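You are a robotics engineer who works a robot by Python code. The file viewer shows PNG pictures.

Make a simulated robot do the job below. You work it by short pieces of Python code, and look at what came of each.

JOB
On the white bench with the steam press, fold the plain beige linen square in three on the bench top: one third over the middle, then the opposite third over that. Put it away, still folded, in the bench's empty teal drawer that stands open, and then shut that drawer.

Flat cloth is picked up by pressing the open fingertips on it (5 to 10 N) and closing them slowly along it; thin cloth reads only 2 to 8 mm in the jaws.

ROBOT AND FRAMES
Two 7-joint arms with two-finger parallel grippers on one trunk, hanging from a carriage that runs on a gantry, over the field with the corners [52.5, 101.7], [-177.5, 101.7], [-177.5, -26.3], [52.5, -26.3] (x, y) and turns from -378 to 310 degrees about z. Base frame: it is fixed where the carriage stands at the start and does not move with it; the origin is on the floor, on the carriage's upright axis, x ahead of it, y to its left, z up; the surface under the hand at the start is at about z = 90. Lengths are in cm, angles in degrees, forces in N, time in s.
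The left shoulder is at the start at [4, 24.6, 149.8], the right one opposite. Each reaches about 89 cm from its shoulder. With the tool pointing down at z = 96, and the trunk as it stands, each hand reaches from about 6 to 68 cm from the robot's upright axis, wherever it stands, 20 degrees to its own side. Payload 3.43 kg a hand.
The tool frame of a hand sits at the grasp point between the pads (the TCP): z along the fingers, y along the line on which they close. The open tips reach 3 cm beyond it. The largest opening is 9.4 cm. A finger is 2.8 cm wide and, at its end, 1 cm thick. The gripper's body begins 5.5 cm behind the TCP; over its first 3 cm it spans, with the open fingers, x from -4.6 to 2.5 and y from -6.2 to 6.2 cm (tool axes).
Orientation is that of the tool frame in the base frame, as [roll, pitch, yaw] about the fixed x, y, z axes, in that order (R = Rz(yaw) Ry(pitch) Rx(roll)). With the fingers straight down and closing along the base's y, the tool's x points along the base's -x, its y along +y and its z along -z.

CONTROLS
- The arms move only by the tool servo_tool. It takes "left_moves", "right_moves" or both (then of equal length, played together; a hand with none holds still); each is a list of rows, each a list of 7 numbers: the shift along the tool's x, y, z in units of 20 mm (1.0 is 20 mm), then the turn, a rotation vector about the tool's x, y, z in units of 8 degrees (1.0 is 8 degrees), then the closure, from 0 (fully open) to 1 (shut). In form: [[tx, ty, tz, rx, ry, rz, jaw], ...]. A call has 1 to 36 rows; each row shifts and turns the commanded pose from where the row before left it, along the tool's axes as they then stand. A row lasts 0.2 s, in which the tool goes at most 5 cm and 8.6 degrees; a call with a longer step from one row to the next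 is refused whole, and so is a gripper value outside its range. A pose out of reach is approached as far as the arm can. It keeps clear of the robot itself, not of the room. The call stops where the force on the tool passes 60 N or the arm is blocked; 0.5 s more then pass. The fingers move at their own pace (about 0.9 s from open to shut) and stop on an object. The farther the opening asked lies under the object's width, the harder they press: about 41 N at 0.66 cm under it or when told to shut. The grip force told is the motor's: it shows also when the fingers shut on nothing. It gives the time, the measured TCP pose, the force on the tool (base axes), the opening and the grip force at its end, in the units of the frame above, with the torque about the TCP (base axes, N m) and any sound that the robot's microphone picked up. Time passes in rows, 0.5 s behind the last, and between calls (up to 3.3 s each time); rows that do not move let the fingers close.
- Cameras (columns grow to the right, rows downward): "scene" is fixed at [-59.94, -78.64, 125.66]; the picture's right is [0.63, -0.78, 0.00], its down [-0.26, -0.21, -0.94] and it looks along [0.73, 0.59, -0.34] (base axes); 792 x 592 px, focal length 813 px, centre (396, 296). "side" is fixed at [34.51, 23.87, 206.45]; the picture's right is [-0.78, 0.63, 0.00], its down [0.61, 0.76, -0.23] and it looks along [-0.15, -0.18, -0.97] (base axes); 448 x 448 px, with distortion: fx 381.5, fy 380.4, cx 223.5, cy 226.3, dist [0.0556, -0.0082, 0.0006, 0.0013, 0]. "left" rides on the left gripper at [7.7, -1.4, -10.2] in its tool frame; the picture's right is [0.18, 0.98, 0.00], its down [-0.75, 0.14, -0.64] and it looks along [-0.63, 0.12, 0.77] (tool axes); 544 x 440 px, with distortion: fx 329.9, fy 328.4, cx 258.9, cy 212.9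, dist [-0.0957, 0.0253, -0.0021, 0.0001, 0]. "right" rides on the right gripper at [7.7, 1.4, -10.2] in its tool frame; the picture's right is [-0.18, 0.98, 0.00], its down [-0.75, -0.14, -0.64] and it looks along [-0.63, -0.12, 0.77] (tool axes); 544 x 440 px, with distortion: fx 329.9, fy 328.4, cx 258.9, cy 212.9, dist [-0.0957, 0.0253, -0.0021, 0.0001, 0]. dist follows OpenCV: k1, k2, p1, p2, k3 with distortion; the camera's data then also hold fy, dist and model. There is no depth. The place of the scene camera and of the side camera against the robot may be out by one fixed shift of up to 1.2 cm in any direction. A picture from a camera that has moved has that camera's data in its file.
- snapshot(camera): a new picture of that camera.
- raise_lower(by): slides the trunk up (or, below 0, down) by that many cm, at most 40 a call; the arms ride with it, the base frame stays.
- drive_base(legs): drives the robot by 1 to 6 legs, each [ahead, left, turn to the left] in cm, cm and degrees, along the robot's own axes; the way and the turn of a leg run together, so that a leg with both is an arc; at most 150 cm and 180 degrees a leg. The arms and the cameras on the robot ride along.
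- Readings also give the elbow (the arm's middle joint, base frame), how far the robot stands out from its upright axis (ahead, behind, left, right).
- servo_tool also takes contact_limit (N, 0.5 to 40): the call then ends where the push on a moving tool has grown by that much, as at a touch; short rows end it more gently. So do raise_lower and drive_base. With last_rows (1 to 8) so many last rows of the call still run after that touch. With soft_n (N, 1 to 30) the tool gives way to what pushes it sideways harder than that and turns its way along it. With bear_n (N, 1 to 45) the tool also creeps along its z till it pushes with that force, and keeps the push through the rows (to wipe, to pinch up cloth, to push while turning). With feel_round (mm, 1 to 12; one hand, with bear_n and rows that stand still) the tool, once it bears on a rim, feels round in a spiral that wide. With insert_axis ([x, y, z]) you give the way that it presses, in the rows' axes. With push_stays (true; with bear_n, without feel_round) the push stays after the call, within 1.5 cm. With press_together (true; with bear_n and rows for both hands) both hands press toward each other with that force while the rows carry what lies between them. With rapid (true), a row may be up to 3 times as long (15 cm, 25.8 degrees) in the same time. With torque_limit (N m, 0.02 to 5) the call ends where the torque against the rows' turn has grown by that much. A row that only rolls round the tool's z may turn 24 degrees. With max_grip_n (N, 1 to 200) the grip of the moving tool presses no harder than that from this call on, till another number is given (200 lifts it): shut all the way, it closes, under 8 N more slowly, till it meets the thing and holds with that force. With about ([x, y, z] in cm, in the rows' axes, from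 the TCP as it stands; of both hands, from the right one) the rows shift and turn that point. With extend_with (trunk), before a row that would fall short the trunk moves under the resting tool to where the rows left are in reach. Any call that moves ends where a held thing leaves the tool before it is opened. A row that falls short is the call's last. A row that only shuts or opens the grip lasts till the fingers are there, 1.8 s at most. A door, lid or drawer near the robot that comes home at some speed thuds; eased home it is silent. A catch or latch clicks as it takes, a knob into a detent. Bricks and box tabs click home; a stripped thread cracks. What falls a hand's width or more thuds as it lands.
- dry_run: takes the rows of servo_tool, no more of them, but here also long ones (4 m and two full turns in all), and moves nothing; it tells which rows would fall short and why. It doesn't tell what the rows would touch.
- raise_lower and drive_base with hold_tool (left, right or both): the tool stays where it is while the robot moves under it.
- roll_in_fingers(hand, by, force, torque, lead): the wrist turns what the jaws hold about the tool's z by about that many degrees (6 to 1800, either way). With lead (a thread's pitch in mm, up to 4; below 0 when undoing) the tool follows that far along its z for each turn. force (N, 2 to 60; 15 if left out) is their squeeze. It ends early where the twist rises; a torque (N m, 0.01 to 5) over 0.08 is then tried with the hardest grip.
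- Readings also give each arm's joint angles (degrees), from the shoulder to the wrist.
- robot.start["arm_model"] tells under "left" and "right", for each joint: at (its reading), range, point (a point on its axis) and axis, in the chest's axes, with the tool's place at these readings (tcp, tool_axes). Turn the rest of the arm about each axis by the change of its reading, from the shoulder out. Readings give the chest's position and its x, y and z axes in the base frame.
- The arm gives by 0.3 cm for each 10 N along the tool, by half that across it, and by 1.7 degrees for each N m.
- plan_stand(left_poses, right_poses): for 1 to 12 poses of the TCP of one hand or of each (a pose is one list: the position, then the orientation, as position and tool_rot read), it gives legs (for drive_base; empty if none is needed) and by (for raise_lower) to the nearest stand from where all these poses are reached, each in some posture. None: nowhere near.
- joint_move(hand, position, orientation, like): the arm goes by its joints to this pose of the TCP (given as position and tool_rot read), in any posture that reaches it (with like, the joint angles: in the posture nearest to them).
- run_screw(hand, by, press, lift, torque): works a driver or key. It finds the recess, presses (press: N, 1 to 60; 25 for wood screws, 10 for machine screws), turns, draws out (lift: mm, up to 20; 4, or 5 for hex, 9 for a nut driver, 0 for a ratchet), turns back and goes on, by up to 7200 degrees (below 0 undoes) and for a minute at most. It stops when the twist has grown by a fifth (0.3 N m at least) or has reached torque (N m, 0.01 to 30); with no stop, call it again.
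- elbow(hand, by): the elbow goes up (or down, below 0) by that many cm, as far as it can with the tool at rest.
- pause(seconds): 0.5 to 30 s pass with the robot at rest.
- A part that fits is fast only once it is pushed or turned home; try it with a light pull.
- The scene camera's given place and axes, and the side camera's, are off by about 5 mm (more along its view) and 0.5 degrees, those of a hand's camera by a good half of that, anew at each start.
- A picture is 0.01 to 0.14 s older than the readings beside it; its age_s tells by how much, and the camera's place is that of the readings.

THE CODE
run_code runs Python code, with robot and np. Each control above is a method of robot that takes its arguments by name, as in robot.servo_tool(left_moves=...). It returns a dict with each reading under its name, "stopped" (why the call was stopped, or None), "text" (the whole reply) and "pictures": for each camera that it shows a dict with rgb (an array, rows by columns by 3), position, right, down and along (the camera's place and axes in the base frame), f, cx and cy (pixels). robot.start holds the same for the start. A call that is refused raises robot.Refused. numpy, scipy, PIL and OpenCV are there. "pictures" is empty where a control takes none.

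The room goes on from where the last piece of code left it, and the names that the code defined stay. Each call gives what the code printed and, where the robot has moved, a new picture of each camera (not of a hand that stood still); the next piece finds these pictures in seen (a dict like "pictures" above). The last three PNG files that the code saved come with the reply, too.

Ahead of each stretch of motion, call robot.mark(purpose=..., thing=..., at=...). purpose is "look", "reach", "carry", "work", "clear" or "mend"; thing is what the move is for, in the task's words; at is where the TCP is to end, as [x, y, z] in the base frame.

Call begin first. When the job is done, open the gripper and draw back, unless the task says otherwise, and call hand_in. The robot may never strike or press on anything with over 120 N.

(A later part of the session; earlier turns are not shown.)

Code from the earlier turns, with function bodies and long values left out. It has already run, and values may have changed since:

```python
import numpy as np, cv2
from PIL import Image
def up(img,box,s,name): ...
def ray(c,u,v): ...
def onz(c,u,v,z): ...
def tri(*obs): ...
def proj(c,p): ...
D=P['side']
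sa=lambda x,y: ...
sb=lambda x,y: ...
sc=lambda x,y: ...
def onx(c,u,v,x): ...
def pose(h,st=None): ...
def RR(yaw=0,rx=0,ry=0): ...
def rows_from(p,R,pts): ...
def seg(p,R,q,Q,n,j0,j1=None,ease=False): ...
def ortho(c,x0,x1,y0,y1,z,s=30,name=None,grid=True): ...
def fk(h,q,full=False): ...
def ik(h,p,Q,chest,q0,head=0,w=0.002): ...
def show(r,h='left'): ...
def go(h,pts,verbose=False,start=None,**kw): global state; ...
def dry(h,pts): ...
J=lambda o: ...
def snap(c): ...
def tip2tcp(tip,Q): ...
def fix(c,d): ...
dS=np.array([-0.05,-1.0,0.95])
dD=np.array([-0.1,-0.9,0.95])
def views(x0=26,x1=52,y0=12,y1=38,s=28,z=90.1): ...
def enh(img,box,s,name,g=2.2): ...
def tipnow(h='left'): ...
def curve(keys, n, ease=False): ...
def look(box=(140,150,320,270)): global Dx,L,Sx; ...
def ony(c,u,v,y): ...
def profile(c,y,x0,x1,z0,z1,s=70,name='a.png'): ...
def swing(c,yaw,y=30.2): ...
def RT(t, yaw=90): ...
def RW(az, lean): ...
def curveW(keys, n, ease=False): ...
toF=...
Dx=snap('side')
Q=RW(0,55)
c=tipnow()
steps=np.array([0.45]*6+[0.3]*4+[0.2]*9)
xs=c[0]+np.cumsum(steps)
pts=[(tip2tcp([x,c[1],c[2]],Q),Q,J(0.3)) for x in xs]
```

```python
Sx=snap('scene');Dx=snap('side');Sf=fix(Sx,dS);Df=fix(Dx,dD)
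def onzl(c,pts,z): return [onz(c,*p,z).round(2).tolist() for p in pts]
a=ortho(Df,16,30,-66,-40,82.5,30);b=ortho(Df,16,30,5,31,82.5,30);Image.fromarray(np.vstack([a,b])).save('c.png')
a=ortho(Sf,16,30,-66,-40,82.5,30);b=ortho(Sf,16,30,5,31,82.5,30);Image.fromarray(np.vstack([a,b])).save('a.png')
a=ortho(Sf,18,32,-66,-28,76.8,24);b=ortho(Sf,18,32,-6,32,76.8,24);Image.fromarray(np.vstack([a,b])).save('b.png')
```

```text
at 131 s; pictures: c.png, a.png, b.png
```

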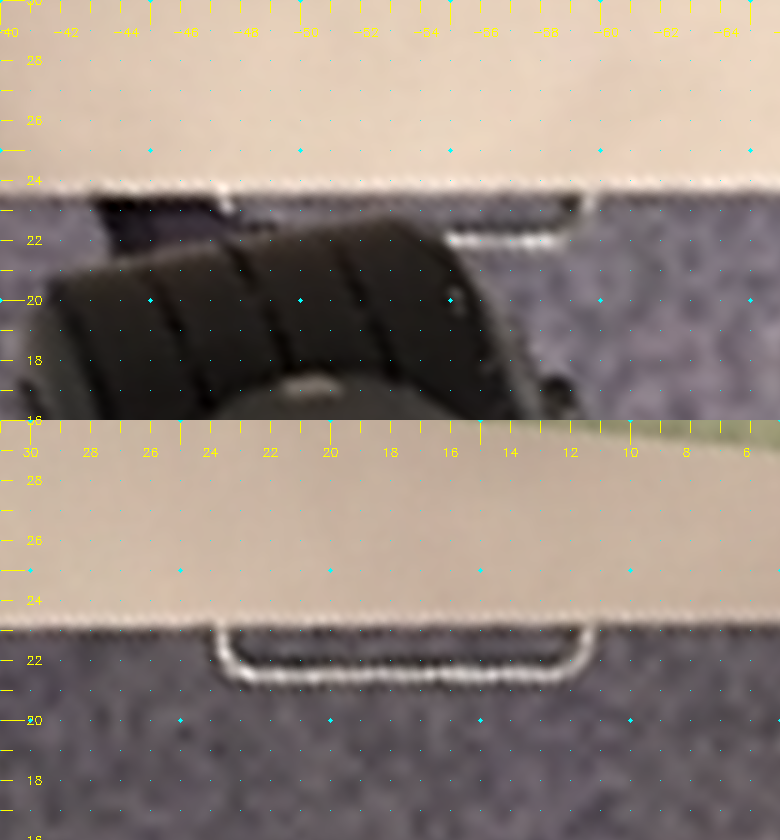

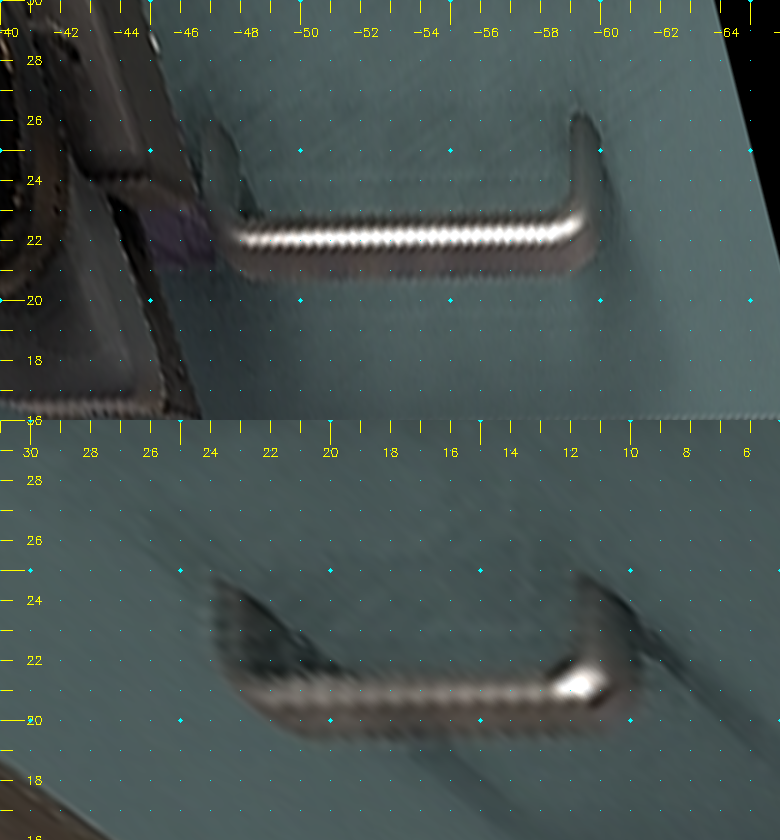

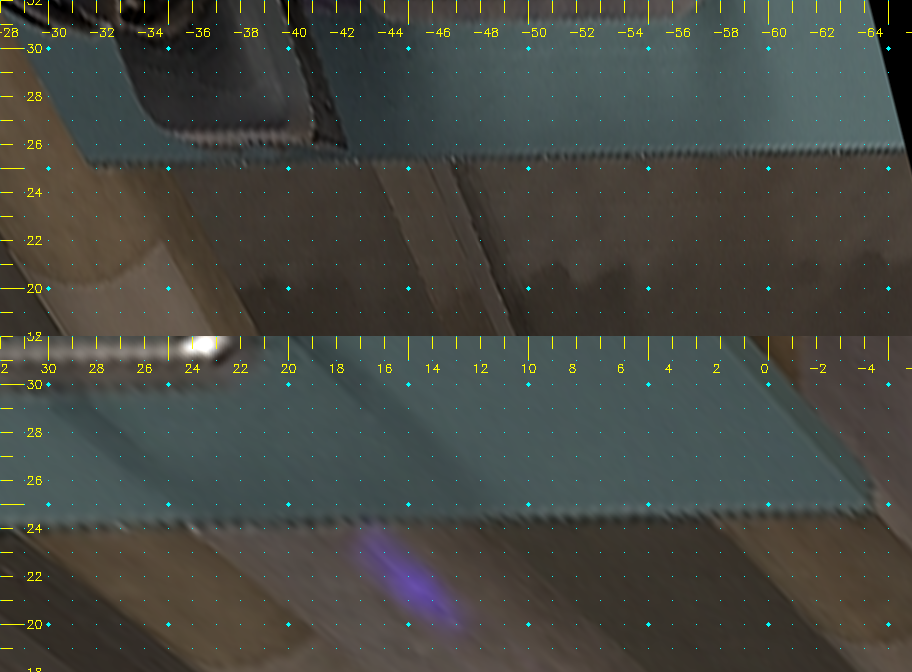

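```python
robot.mark(purpose='clear',thing='draw back from the shut teal drawer',at=[5.7,-42.5,93.9])
c=tipnow()
pts=curveW([(0,*c,0,55,0.3),(1,22,-43.8,82.1,0,55,0.3),(2,17.5,-43.5,84,0,54,1.5),(3,12,-43,88,0,52,6.5),(4,8,-42.5,92,0,50,9.4),(4.6,8,-42.5,92,0,50,9.4)],11)
t=dry('left',pts)
if 'short' not in t:
    r=go('left',pts,True)
    Sx=snap('scene');Sf=fix(Sx,dS)
    a=ortho(Sf,18,32,-66,-28,76.8,24);b=ortho(Sf,18,32,-6,32,76.8,24);Image.fromarray(np.vstack([a,b])).save('b.png')
    Dx=snap('side');Image.fromarray(np.hstack([D['rgb'],Dx['rgb']])).resize((1792,896),Image.BICUBIC).save('c.png')
```

```text
left hand would fall short: row 9, 10 (row 9: joint 6 at its end (1 is at the shoulder); short by 0.3 cm and 0.0 degrees; the last pose is in reach with the trunk moved by 5.0 cm; with extend_with the robot looks for a place from which the rows are in reach)
at 131 s; pictures: scene, side
```

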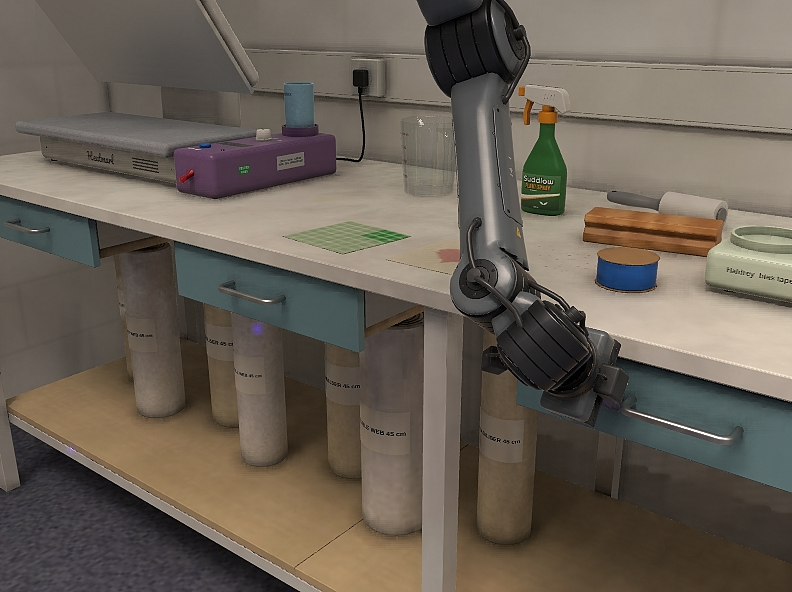

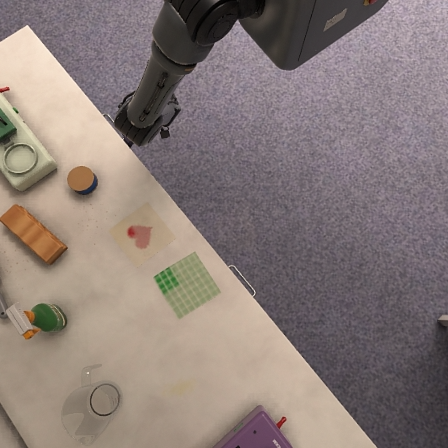

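```python
pts=curveW([(0,*c,0,55,0.3),(1,22,-43.8,82.0,0,55,0.3),(2,17.5,-43.5,83.3,0,51,1.5),(3,12,-43,86,0,43,6.5),(4,8,-42.5,89,0,35,9.4),(4.6,8,-42.5,89,0,35,9.4)],11)
t=dry('left',pts)
if 'short' not in t:
    robot.mark(purpose='clear',thing='draw back from the shut teal drawer',at=[6.3,-42.5,91.5])
    r=go('left',pts,True)
    Sx=snap('scene');Sf=fix(Sx,dS)
    a=ortho(Sf,18,32,-66,-28,76.8,24);b=ortho(Sf,18,32,-6,32,76.8,24);Image.fromarray(np.vstack([a,b])).save('b.png')
    Dx=snap('side');Image.fromarray(np.hstack([D['rgb'],Dx['rgb']])).resize((1792,896),Image.BICUBIC).save('c.png')
```

```text
every row is in reach
clock: 133.6
left_position: [6.3, -42.48, 91.41]
left_tool_rot: [144.7, 0.1, 89.6]
left_force: [0.3, -0.3, -0.4]
left_wrist_torque: [0.03, 0.0, -0.03]
left_opening: 9.22
left_finger_force: 0.1
left_joint angles: [8.4, 37.8, -72.1, 99.4, 40.5, -103.0, 29.0]
left_elbow: [22.24, -25.92, 121.77]
right_position: [-68.17, -54.42, 110.68]
right_tool_rot: [-179.9, 0.0, 87.4]
right_force: [1.4, 0.0, -0.5]
right_wrist_torque: [0.01, 0.02, -0.02]
right_opening: 9.4
right_finger_force: 0.1
right_joint angles: [45.1, 69.9, -54.6, 95.8, -83.8, -14.8, 110.5]
right_elbow: [-76.77, -27.58, 141.29]
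left joints allow a turn about the tool's z of: [30.0, -160.0]
trunk travel left (down, up): [-65.0, 13.1]
robot x, y, heading: [-20.48, -14.79, -92.5]
stands out: [47.6, 9.4, 50.8, 62.9]
chest position: [-20.3, -14.76, 149.68]
chest axes: [[-0.0454, -0.999, 0.0], [0.999, -0.0454, -0.0001], [0.0001, 0.0, 1.0]]
at 134 s; pictures: scene, left, side, b.png, c.png
```

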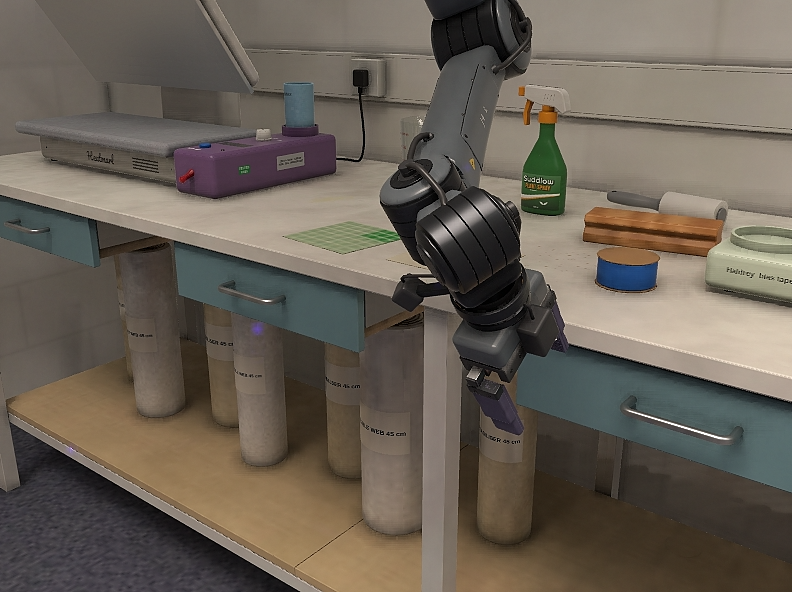

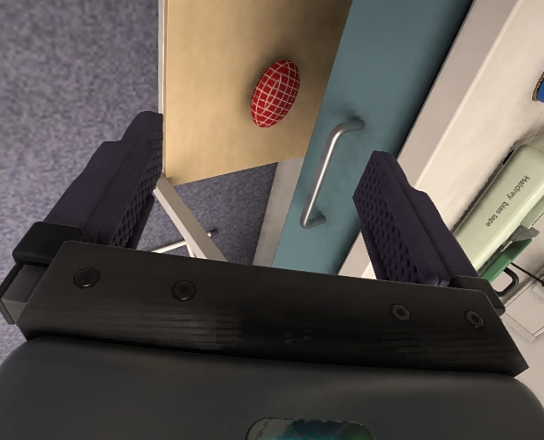

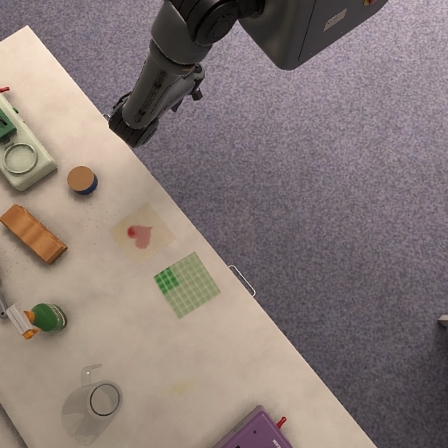

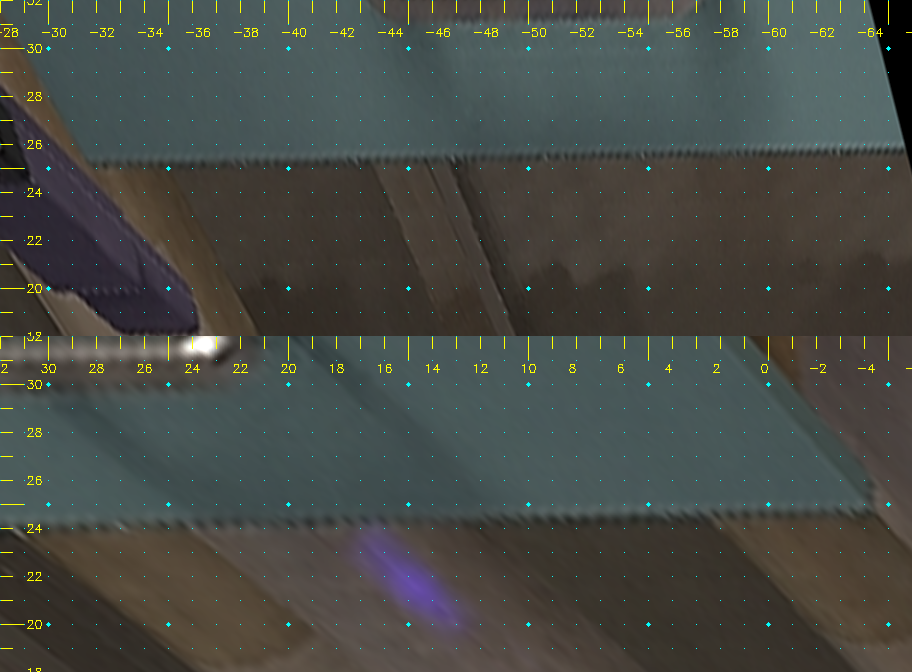

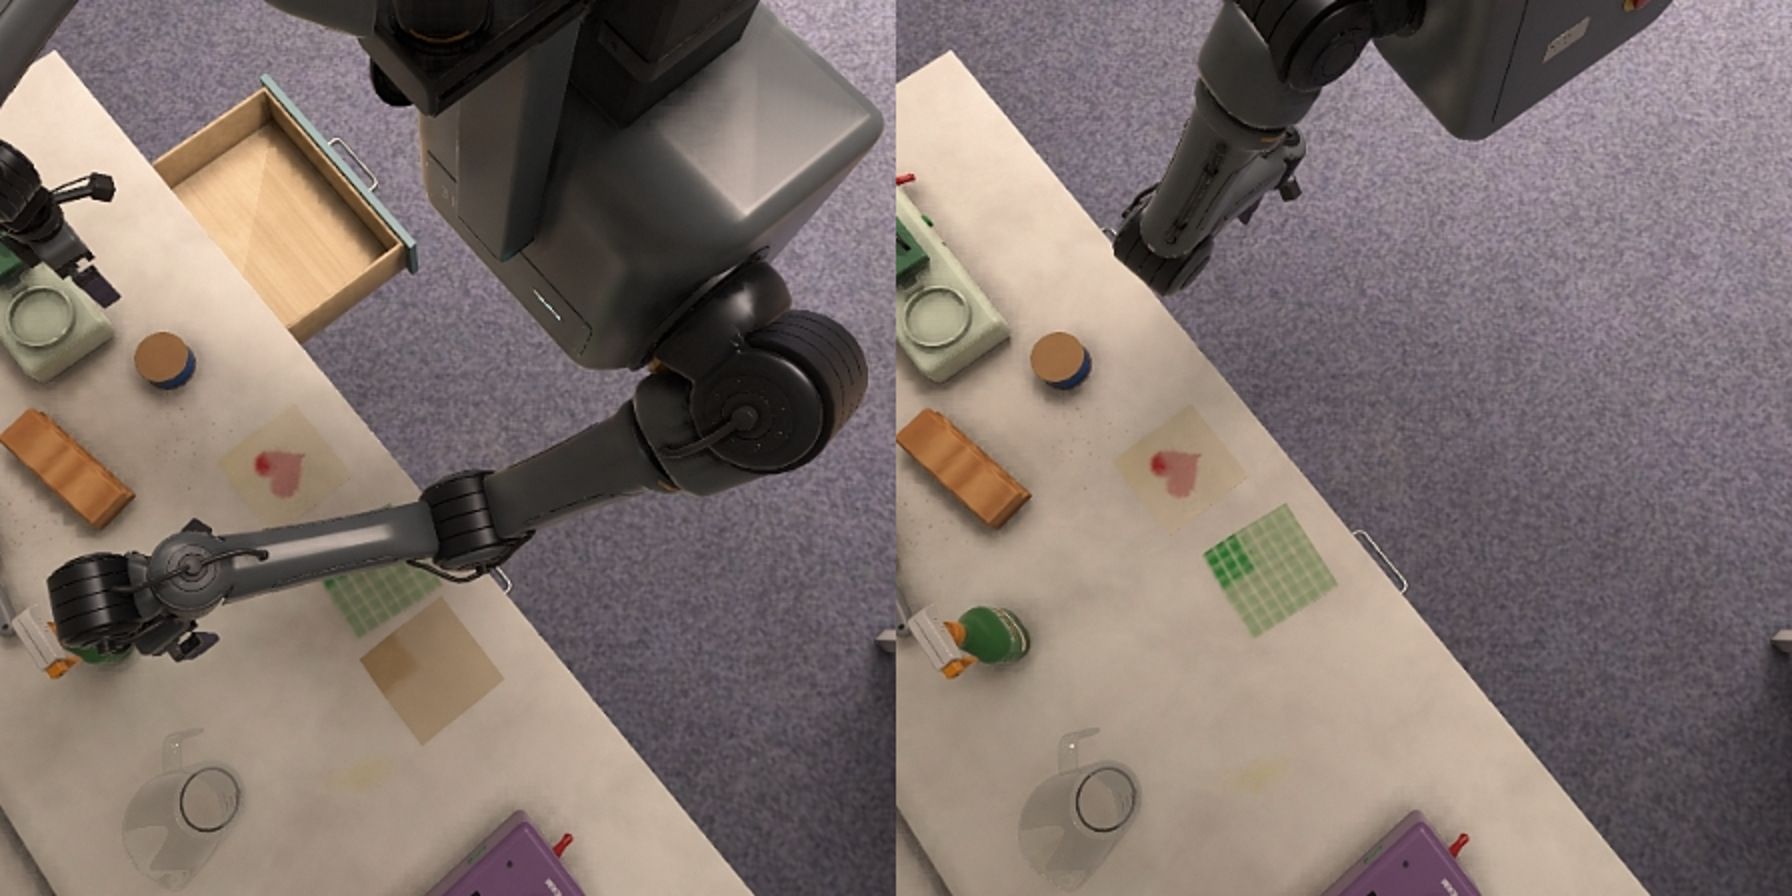

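Request:
hand_in()

```text
Handed in.
```

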